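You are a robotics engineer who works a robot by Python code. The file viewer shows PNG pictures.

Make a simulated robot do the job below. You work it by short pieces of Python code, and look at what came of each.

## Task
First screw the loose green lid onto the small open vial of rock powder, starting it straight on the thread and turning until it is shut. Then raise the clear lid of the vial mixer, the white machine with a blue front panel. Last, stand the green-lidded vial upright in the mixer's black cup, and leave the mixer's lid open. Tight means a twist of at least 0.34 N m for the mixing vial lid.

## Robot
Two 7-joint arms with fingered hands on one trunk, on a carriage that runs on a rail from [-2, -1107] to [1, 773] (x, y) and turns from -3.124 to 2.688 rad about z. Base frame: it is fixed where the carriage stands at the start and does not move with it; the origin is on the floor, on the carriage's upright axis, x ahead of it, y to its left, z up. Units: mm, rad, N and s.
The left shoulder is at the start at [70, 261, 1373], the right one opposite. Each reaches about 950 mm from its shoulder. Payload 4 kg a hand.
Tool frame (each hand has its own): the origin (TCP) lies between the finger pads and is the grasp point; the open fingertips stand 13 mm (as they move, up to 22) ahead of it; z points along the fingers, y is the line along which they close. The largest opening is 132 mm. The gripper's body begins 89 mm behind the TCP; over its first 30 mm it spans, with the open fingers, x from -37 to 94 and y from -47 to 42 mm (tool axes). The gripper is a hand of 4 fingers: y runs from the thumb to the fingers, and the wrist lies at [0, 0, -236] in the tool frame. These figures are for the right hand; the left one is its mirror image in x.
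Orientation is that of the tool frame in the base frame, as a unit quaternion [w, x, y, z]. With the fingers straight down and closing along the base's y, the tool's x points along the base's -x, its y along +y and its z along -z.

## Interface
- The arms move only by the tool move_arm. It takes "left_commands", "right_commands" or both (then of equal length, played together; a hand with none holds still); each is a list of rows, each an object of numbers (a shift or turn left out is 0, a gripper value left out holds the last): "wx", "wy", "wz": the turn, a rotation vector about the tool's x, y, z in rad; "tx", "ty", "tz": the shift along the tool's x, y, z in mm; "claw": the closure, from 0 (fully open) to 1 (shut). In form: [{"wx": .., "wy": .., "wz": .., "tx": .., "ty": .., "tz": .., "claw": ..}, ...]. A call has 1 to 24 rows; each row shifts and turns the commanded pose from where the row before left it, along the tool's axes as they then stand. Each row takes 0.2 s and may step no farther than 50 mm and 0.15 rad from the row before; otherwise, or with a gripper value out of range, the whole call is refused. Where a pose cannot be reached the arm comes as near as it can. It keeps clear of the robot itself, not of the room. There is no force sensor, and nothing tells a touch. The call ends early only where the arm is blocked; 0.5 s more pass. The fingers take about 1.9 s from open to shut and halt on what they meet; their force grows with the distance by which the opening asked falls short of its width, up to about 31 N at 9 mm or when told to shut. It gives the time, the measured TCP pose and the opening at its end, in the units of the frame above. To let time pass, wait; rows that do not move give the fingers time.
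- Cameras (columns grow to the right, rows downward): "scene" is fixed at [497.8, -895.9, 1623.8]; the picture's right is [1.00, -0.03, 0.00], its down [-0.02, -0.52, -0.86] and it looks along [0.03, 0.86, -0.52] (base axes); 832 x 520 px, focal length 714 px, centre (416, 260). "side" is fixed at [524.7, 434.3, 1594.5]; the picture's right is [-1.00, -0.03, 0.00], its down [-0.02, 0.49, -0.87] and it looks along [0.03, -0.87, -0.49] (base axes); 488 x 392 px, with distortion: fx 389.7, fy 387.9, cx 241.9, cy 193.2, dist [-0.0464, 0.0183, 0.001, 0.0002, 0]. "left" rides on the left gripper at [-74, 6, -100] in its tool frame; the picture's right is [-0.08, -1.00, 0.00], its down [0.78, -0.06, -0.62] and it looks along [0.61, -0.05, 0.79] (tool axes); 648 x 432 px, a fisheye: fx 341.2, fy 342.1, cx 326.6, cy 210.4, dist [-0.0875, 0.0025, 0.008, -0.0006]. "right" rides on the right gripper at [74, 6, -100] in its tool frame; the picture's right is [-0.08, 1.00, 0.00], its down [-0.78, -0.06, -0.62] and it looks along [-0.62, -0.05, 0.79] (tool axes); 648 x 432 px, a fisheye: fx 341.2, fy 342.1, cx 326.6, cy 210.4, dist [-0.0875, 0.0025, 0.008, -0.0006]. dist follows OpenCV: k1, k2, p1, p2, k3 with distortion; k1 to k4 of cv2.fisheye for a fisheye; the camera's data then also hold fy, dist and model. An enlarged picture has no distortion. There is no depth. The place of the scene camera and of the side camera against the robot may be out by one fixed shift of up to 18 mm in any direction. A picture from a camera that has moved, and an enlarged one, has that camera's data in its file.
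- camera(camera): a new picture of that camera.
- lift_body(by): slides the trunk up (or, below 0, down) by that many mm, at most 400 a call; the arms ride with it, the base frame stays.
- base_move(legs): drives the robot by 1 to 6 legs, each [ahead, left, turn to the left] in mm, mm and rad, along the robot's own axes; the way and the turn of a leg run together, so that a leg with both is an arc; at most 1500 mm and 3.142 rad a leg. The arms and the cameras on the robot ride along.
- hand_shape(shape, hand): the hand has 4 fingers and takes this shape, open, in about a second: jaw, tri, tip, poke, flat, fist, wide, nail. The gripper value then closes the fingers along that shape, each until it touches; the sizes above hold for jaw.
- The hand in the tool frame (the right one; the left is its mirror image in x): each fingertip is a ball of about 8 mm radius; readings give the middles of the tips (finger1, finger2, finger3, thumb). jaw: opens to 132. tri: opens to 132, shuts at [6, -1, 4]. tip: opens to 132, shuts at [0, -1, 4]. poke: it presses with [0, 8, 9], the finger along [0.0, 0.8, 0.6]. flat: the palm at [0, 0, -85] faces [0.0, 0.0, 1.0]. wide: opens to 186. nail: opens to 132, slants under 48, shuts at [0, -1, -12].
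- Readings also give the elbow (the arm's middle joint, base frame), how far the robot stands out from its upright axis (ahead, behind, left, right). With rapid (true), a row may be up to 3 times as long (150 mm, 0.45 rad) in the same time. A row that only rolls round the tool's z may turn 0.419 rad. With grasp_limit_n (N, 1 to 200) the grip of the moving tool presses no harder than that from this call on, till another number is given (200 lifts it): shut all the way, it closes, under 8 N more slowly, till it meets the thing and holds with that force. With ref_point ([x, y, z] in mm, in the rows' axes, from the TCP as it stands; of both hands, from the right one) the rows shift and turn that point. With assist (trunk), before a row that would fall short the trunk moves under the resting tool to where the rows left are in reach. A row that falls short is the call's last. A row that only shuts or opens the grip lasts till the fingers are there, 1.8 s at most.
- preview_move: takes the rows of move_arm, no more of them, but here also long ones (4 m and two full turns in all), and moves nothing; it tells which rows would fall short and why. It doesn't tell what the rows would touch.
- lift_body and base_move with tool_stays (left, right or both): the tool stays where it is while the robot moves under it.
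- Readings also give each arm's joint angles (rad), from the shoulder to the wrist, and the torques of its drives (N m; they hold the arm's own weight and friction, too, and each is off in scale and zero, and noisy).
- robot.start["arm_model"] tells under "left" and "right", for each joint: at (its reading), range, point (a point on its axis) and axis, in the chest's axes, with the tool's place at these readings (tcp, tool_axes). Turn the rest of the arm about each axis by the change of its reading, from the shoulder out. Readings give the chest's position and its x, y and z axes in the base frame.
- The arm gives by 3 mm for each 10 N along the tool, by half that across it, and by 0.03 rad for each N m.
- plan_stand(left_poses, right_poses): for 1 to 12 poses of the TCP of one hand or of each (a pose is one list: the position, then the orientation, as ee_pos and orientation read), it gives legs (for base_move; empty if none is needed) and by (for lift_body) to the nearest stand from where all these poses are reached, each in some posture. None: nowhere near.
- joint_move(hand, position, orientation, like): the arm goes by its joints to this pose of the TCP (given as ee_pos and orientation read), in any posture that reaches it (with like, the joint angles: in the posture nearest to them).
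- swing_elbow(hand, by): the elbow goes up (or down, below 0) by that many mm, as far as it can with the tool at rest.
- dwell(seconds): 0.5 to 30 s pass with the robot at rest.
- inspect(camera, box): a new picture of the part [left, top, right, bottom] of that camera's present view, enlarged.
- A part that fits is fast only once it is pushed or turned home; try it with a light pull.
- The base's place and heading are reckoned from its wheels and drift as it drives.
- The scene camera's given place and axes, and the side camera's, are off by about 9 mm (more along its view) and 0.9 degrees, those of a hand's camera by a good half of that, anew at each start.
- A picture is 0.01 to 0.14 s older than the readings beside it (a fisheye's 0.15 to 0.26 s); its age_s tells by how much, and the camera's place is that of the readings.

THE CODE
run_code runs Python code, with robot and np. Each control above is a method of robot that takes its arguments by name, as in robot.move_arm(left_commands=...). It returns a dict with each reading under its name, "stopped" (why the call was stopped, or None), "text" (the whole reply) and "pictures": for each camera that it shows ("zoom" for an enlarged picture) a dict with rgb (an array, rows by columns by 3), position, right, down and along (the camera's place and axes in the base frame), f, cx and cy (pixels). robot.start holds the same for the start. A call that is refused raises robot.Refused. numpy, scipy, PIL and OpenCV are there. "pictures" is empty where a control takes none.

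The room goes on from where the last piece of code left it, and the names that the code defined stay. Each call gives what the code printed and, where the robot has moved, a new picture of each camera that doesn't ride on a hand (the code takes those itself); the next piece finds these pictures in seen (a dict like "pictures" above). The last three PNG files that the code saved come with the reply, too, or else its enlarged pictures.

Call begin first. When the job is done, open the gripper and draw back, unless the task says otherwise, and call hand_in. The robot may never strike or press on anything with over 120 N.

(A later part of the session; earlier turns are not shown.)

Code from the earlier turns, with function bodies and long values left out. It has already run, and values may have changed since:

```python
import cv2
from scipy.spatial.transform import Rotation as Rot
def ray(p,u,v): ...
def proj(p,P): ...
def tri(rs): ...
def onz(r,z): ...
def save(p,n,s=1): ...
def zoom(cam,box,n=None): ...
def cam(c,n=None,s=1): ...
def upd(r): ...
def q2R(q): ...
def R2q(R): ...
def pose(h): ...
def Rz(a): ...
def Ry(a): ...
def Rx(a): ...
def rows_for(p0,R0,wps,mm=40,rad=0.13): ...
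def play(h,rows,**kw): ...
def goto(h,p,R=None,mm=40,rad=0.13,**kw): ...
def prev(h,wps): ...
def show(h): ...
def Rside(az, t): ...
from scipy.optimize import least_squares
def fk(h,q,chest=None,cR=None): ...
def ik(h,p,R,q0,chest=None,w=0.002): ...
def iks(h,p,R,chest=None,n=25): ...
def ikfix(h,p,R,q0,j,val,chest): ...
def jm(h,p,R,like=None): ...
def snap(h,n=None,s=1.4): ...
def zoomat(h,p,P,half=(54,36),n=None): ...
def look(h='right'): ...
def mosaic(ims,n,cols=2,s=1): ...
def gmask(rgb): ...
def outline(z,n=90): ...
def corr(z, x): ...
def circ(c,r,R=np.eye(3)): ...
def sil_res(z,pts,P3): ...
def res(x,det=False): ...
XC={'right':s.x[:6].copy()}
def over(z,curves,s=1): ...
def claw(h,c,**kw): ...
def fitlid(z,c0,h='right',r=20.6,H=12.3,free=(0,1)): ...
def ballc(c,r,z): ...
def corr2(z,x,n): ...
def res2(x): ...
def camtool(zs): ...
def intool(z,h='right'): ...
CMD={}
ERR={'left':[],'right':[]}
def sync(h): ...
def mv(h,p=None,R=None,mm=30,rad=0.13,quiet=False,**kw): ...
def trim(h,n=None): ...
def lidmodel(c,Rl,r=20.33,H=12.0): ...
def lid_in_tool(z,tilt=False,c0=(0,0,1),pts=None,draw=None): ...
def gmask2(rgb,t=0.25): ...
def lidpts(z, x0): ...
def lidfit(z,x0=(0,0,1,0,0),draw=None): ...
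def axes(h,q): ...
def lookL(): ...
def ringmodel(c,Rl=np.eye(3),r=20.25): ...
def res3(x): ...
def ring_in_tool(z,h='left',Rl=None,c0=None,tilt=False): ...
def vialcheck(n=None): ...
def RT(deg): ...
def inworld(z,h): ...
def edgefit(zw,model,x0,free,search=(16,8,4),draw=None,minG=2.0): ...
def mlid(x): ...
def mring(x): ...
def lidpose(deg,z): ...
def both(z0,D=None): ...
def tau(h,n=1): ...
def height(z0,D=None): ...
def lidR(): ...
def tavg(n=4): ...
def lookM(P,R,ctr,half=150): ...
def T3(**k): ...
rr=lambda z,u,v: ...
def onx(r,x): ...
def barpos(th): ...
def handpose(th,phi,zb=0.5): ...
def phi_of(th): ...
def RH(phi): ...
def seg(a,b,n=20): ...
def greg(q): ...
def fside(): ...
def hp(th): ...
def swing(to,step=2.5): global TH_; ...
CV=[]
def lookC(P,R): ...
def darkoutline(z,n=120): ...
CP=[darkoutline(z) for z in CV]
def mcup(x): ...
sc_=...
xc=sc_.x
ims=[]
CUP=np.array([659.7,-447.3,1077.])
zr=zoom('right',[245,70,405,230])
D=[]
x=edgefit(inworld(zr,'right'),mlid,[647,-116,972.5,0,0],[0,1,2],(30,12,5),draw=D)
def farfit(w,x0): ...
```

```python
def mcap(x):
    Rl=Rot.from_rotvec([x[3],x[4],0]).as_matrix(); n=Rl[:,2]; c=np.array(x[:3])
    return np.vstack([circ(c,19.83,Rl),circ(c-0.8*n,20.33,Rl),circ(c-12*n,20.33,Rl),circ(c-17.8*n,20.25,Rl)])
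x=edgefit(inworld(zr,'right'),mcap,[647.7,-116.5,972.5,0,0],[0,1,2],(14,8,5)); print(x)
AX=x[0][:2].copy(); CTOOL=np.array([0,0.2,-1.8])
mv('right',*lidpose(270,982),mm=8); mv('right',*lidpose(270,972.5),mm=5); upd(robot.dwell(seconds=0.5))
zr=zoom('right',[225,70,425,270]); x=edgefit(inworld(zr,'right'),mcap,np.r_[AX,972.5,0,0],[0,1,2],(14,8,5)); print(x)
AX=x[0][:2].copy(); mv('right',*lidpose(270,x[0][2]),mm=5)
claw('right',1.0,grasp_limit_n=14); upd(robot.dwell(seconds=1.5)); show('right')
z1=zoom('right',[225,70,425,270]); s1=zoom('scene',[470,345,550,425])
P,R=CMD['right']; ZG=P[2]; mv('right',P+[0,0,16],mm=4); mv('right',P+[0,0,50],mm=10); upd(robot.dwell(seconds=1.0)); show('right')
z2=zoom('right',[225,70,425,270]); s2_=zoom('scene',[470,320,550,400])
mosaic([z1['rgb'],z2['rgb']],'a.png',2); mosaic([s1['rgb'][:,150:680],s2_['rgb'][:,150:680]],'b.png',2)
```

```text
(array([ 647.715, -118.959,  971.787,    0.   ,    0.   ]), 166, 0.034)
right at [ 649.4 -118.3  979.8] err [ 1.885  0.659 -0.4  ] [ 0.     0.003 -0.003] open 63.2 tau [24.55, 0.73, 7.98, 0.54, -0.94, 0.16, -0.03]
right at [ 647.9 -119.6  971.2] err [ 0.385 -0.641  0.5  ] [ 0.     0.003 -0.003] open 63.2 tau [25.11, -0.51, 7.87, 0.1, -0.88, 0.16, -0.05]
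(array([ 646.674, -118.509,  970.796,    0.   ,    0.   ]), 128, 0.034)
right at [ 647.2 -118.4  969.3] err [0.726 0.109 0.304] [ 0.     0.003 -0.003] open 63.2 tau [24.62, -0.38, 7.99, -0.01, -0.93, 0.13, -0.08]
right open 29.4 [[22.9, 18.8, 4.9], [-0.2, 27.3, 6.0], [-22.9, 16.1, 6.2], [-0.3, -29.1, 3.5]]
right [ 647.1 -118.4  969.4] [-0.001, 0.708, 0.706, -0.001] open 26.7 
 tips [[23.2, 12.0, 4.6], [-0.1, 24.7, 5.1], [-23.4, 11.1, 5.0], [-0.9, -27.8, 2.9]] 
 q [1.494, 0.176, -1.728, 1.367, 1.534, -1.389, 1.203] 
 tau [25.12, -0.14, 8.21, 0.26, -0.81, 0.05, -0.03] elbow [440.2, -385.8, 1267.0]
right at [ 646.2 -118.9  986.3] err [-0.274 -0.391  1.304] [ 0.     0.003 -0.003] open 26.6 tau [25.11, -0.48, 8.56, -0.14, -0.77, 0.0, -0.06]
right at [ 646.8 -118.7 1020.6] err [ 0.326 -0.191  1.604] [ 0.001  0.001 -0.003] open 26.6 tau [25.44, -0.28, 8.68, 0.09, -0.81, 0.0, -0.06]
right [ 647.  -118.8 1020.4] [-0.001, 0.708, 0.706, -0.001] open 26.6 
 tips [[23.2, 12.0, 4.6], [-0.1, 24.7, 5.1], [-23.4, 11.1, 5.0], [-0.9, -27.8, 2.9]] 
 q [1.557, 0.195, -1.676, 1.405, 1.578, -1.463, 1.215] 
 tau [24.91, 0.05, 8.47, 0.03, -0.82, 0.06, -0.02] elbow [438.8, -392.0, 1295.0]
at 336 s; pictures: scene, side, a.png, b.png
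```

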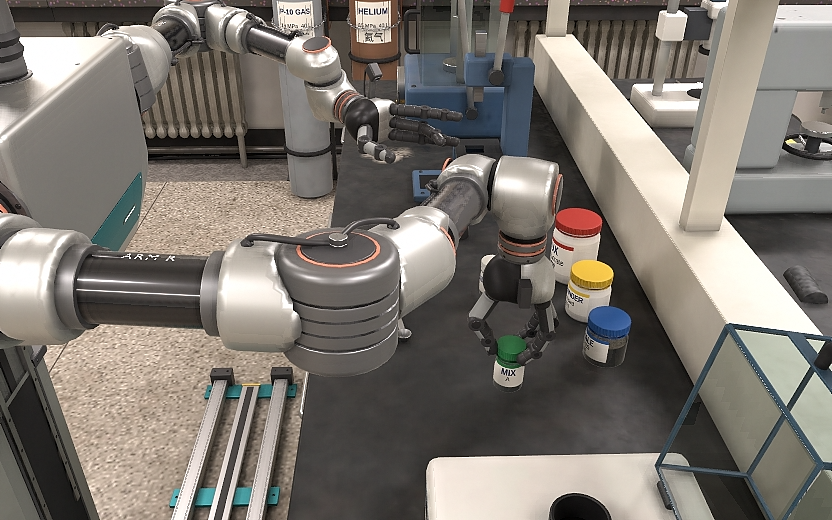

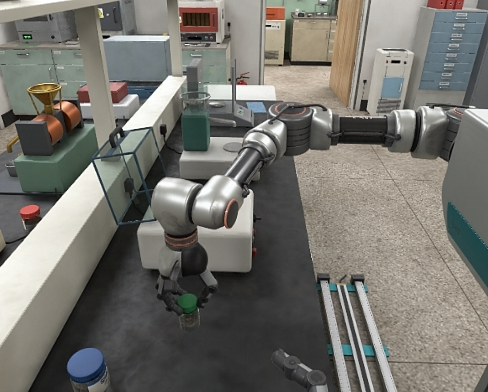

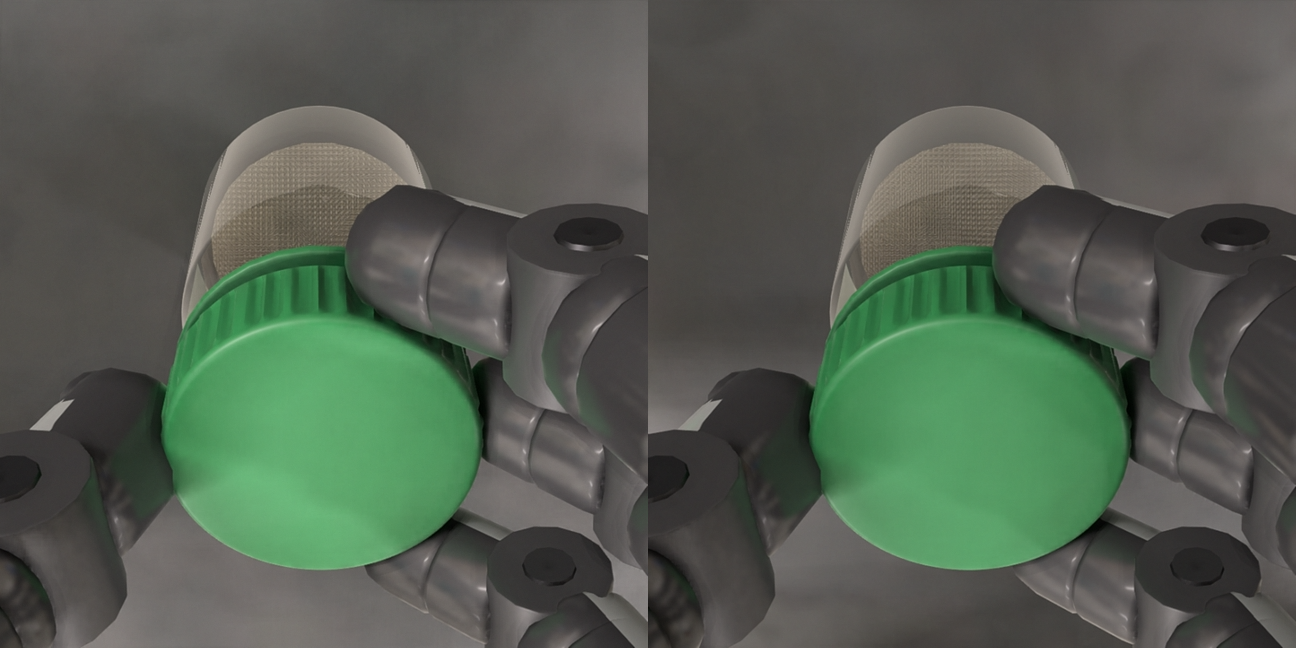

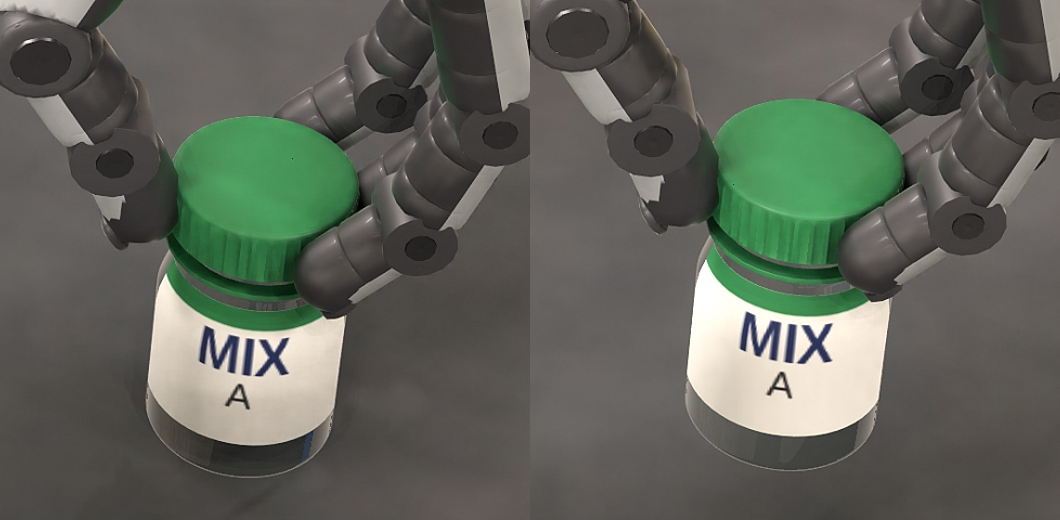

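```python
mv('right',[647,-118,1175],mm=30); mv('right',[659.7,-447.3,1175],mm=35); ERR['right']=[]
mv('right',[659.7,-447.3,1165],mm=10); mv('right',[659.7,-447.3,1158],mm=7); trim('right'); upd(robot.dwell(seconds=0.5))
zr=zoom('right',[225,40,425,240]); w=inworld(zr,'right'); P,R=CMD['right']
x=edgefit(w,mcap,np.r_[P+[0,0,1.8],0,0],[0,1,2],(14,8,5)); print(x,P)
c=x[0][:3]
save(dict(rgb=over(w,[circ(c-[0,0,71],20.3),circ(CUP,29),circ(CUP,24.7)],1.5)),'a.png')
zoom('side',[170,150,240,220],'b.png'); zoom('scene',[520,400,680,520],'c.png');
```

```text
right at [ 647.4 -118.3 1175.3] err [ 0.4 -0.3  0.3] [ 0.003 -0.006 -0.007] open 26.6 tau [25.05, 1.38, 8.18, -0.54, -0.86, 0.06, -0.04]
right at [ 658.9 -446.6 1173.6] err [-0.8  0.7 -1.4] [ 0.003 -0.003 -0.007] open 26.6 tau [23.14, -1.83, 8.69, -0.29, -0.92, -0.01, 0.0]
right at [ 658.4 -448.  1163.1] err [-1.3 -0.7 -1.9] [ 0.001 -0.004 -0.007] open 26.6 tau [22.83, -0.78, 8.94, -0.24, -0.87, 0.1, -0.03]
right at [ 658.6 -446.8 1156.2] err [-1.1  0.5 -1.8] [ 0.003 -0.003 -0.007] open 26.6 tau [22.0, -1.71, 8.72, -0.72, -0.92, 0.11, -0.1]
trim [-1.2   -0.1   -1.85   0.002 -0.004 -0.007]
(array([ 657.941, -448.091, 1158.894,    0.   ,    0.   ]), 73, 0.067) [ 658.5  -447.4  1156.15]
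at 342 s; pictures: scene, side, a.png, b.png, c.png
```

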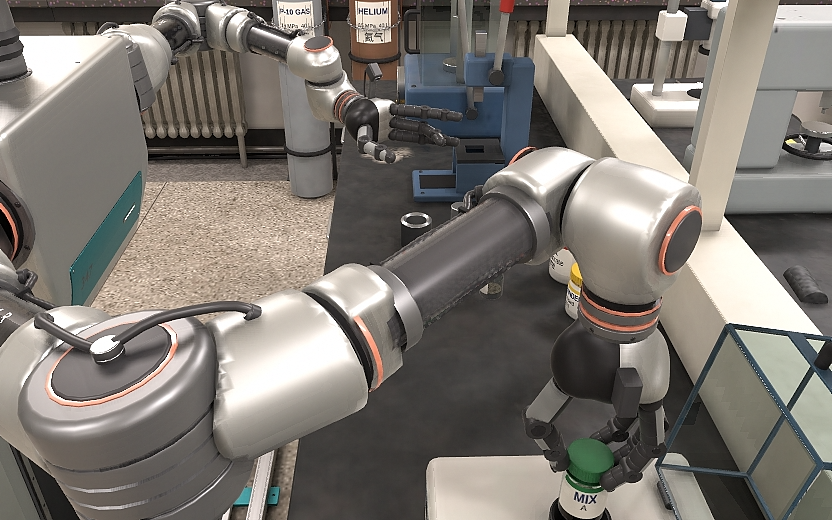

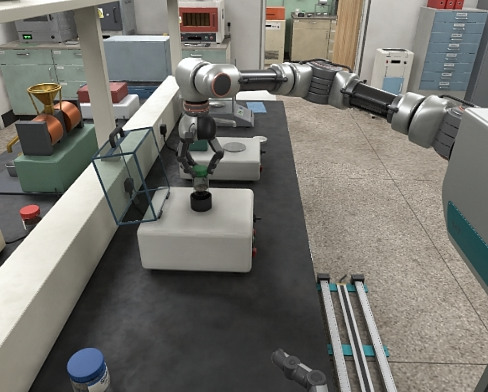

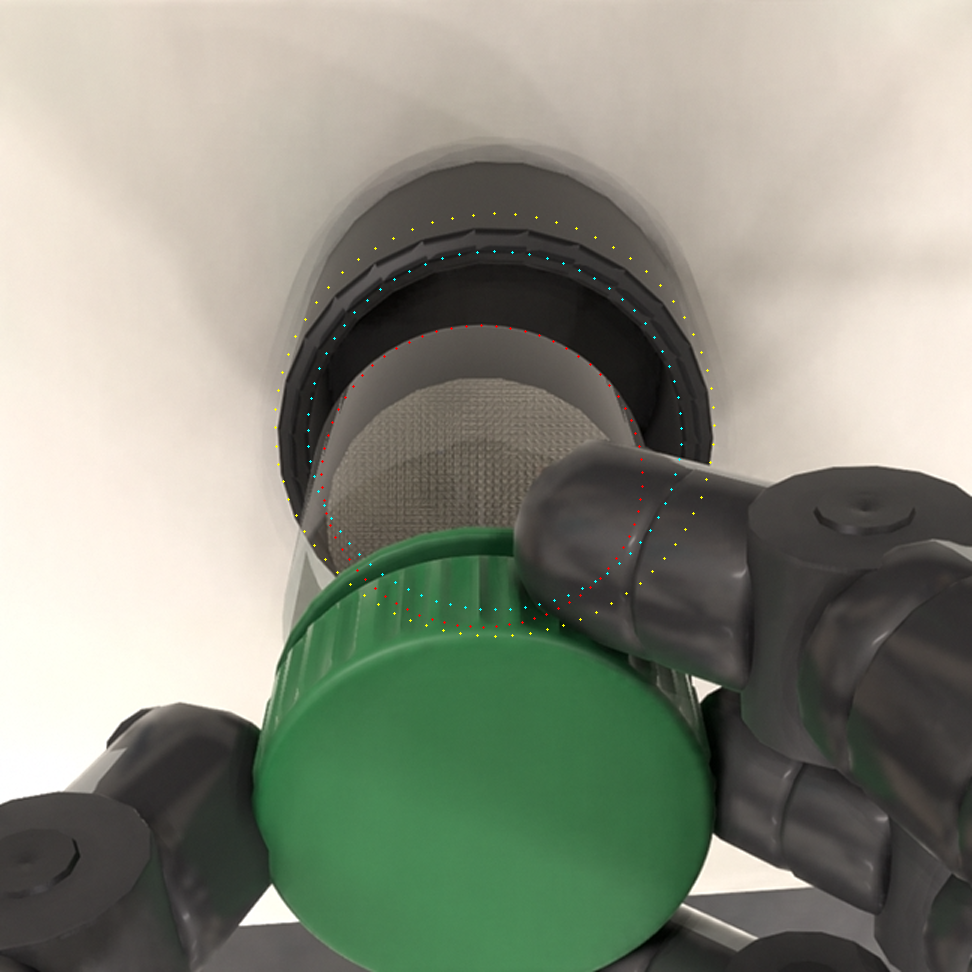

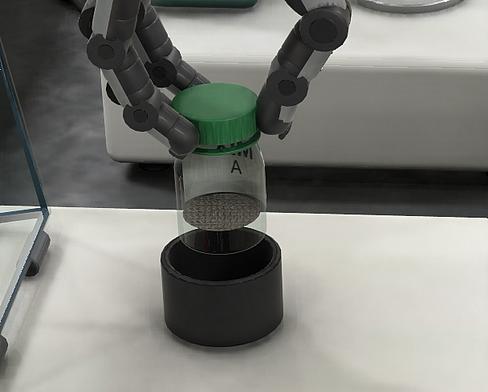

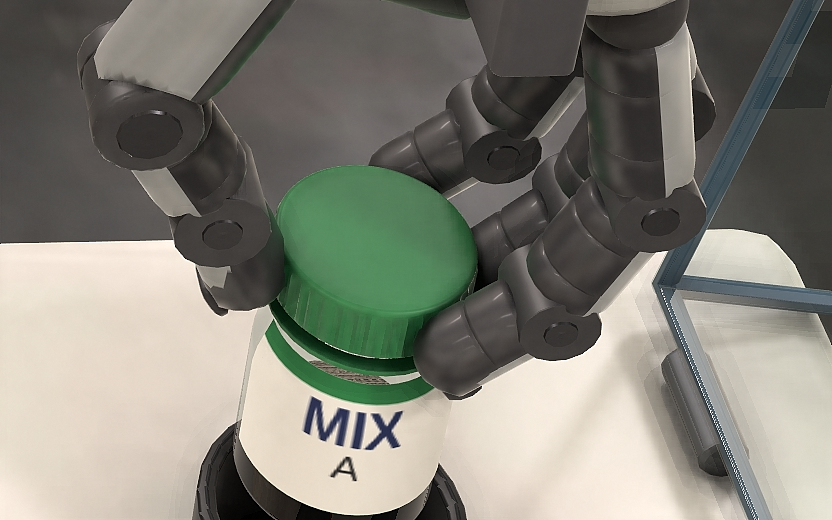

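```python
P,R=CMD['right']; XY=P[:2]+[1.6,-1.0]; IM=[]
for z_ in (1150,1140,1124):
    mv('right',np.r_[XY,z_],mm=4); upd(robot.dwell(seconds=0.5)); print(fside().round(1)); IM.append(zoom('right',[225,40,425,240])['rgb'])
Tb=tavg(4)[0]; print(Tb)
for z_ in np.arange(1121,1106,-1.5):
    mv('right',np.r_[XY,z_],mm=1.5,quiet=True); T=tavg(2)[0]; print(z_,pose('right')[0],(T-Tb).round(2))
    if T[0]-Tb[0]<-1.5 or T[2]-Tb[2]<-0.9: break
IM.append(zoom('right',[225,40,425,240])['rgb']); mosaic(IM,'a.png',2,0.9); zoom('side',[170,155,240,225],'b.png');
```

```text
right at [ 659.6 -448.5 1151.3] err [-0.5 -0.1  1.3] [0.001 0.001 0.   ] open 26.6 tau [22.17, -1.14, 8.57, -0.31, -0.9, 0.15, -0.1]
[-0.2  0.5]
right at [ 660.9 -448.  1139.7] err [ 0.8  0.4 -0.3] [-0.001 -0.001 -0.   ] open 26.6 tau [23.09, -0.61, 9.0, -0.01, -0.87, 0.11, -0.02]
[-0.2  0.4]
right at [ 661.1 -447.8 1125.8] err [1.  0.6 1.8] [0.001 0.001 0.   ] open 26.6 tau [22.97, -0.94, 8.76, 0.24, -0.93, 0.13, 0.0]
[-0.2  0.5]
[22.555 -0.847  8.828 -0.23  -0.85   0.07  -0.065]
1121.0 [ 660.5 -449.1 1122.3] [ 0.03  0.17 -0.15  0.19  0.01 -0.01  0.02]
1119.5 [ 660.3 -447.5 1121. ] [ 0.05  0.4  -0.04  0.17  0.01  0.01  0.02]
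1118.0 [ 660.1 -448.2 1118.5] [ 0.    0.15 -0.14  0.11  0.01 -0.02  0.02]
1116.5 [ 661.1 -447.4 1117. ] [-0.04  0.22 -0.18  0.09  0.   -0.02  0.02]
1115.0 [ 660.7 -449.3 1116.2] [ 0.04 -0.22  0.    0.06  0.02 -0.01  0.02]
1113.5 [ 660.1 -448.9 1115.4] [-1.45  0.2  -0.73  0.06  0.22  0.04  0.04]
1112.0 [ 659.9 -448.8 1115.1] [-2.48 -0.13 -1.31  0.27  0.39  0.02  0.03]
at 359 s; pictures: scene, side, a.png, b.png
```

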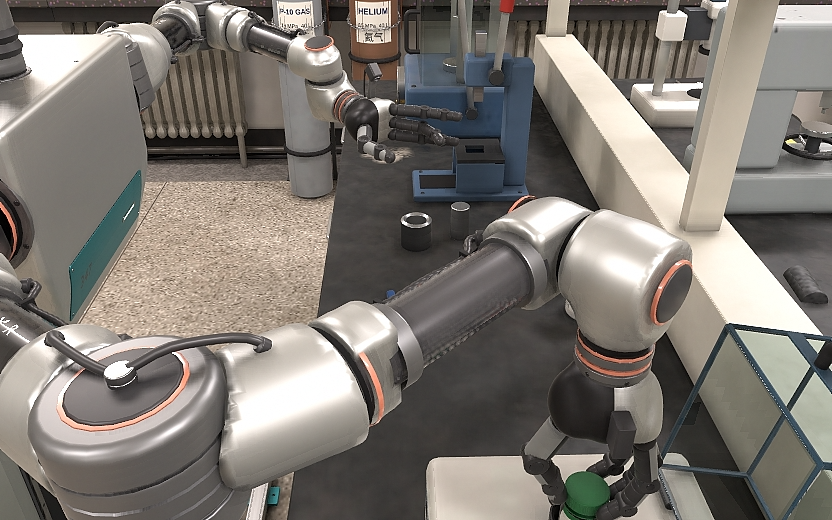

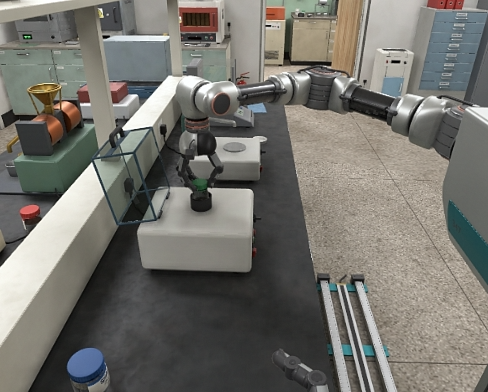

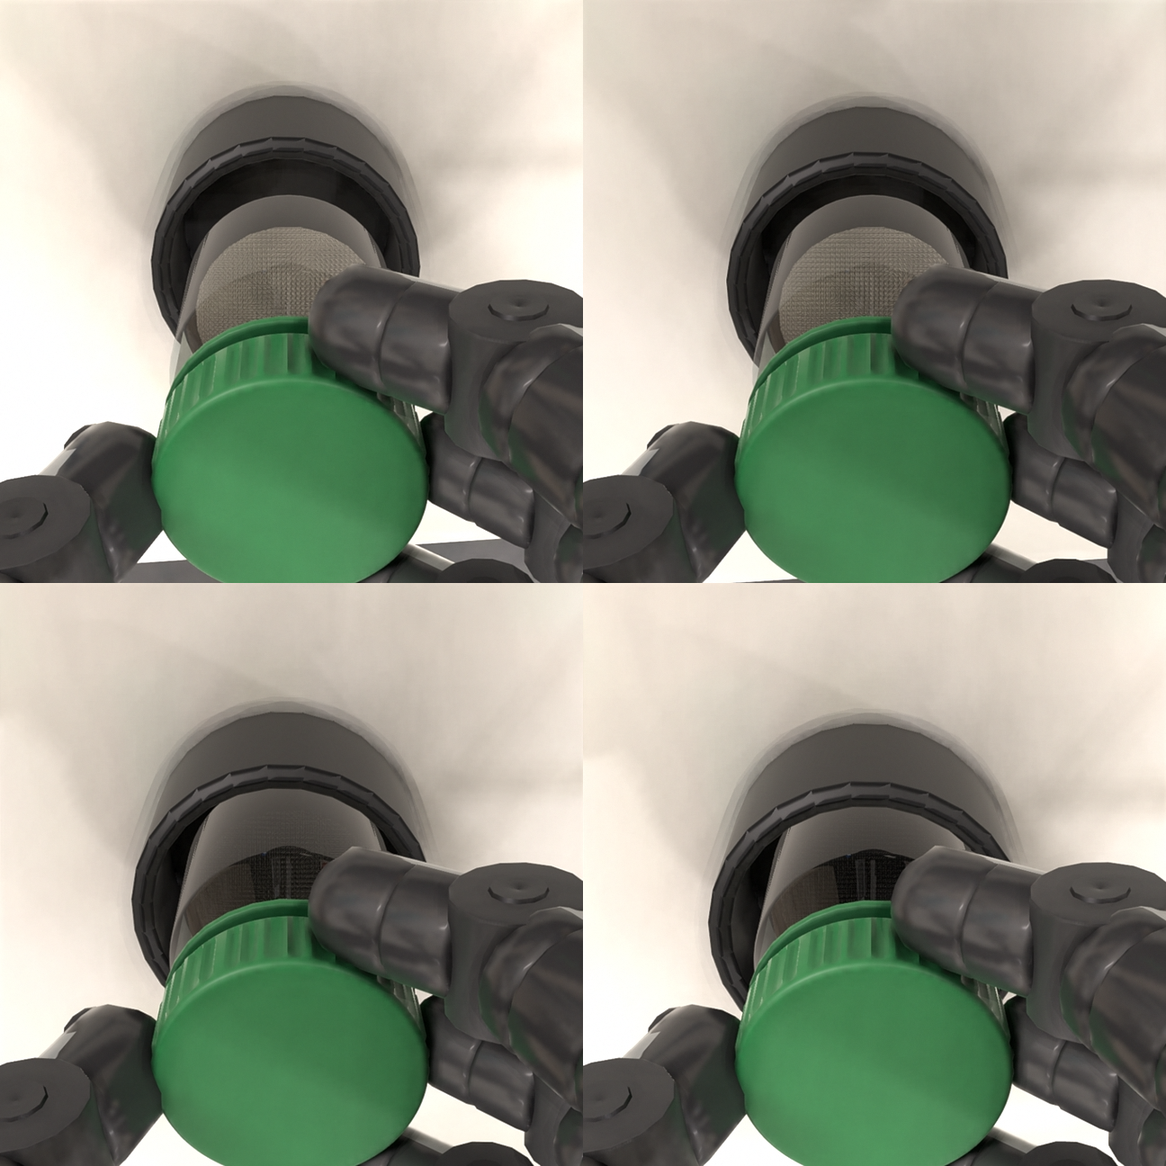

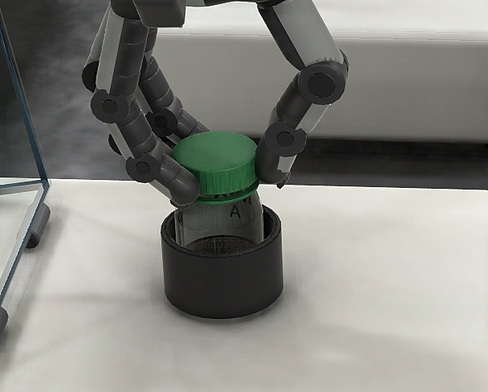

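```python
mv('right',np.r_[XY,1114.2],mm=1.5)
claw('right',0.55); upd(robot.dwell(seconds=0.8))
mv('right',np.r_[XY,1150],mm=8); upd(robot.dwell(seconds=0.5))
zr=zoom('right',[225,30,425,230],'a.png'); print(edgefit(inworld(zr,'right'),mcap,np.r_[XY,1117.5,0,0],[0,1,2,3,4],(20,10,5)))
mv('right',np.r_[XY,1220],mm=25); mv('right',[520,-380,1260],mm=35); claw('right',0.0); claw('left',0.0)
upd(robot.dwell(seconds=5))
zoom('side',[80,110,280,280],'b.png'); snap('right','c.png'); show('right')
```

```text
right at [ 660.5 -448.8 1115.6] err [ 0.4 -0.4  1.4] [ 0.001 -0.002 -0.   ] open 26.4 tau [22.04, -0.16, 8.48, 0.19, -0.77, 0.0, -0.02]
right open 60.8 [[23.2, 37.9, 5.0], [0.4, 39.5, 5.2], [-23.1, 37.3, 5.2], [0.6, -41.3, 4.0]]
right at [ 660.6 -448.4 1150.9] err [0.5 0.  0.9] [ 0.001 -0.002 -0.   ] open 59.5 tau [22.6, -1.69, 8.7, -0.58, -0.8, 0.0, 0.0]
(array([ 659.303, -448.132, 1116.605,   -0.02 ,    0.002]), 88, 0.05)
right at [ 661.8 -449.4 1220.5] err [ 1.7 -1.   0.5] [ 0.001 -0.002 -0.   ] open 59.5 tau [21.89, -2.52, 7.92, -0.91, -0.87, 0.01, -0.04]
right at [ 517.6 -380.3 1260.4] err [-2.4 -0.3  0.4] [-0.001 -0.004  0.003] open 59.4 tau [16.6, -3.67, 8.19, -2.34, -0.78, -0.03, -0.04]
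right open 131.3 [[23.2, 74.0, 5.4], [0.3, 74.0, 4.7], [-22.6, 74.5, 5.0], [0.0, -76.2, 4.6]]
left open 131.4 [[-22.7, 101.6, -11.9], [-0.4, 73.8, 4.6], [23.3, 102.0, -11.8], [0.0, -73.9, 3.7]]
right [ 517.9 -380.2 1260.6] [-0.002, 0.709, 0.705, 0.003] open 132.1 
 tips [[23.2, 74.0, 5.4], [0.3, 74.0, 4.7], [-22.6, 74.5, 5.0], [0.0, -75.8, 2.6]] 
 q [1.969, 0.922, -1.484, 1.995, 1.965, -1.827, 1.14] 
 tau [17.34, -3.25, 7.9, -1.91, -0.81, 0.09, -0.06] elbow [299.6, -630.2, 1400.6]
at 374 s; pictures: scene, side, a.png, b.png, c.png
```

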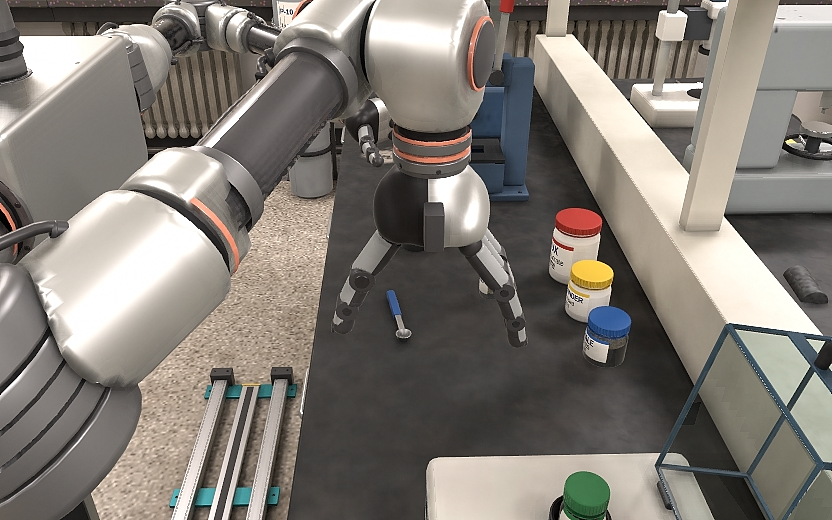

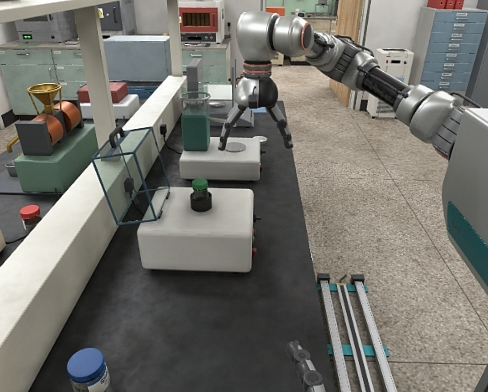

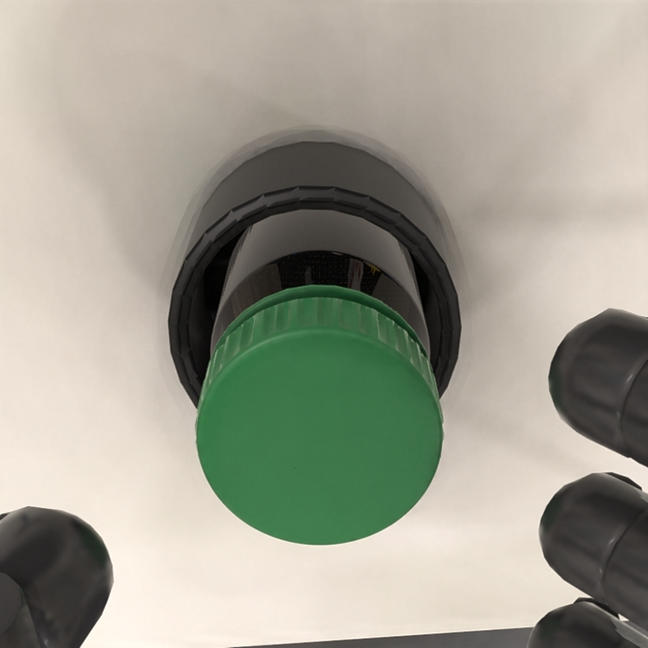

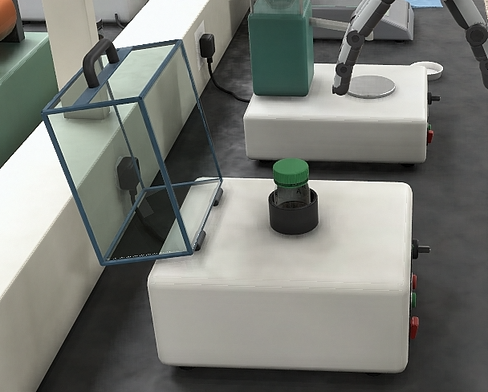

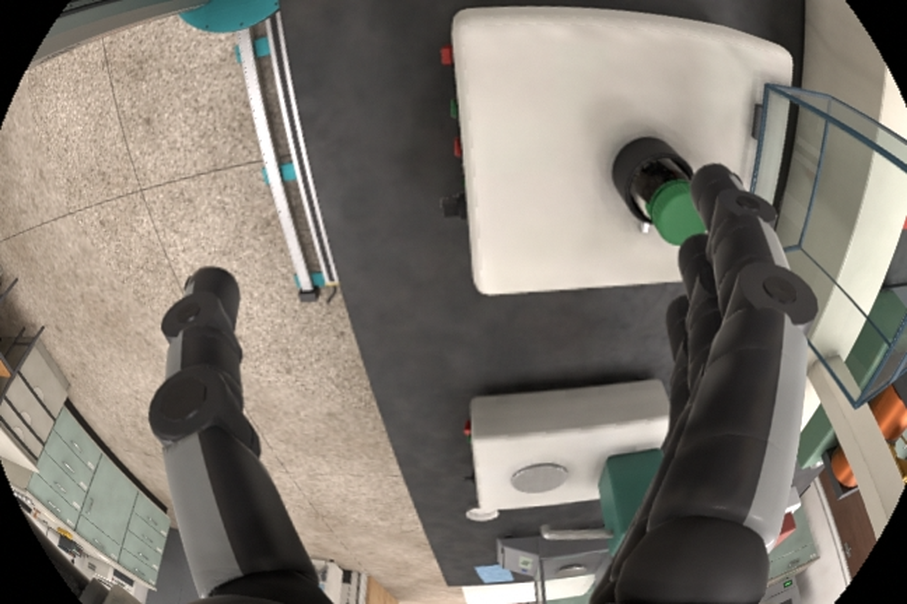

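Request:
hand_in()

```text
Handed in.
```

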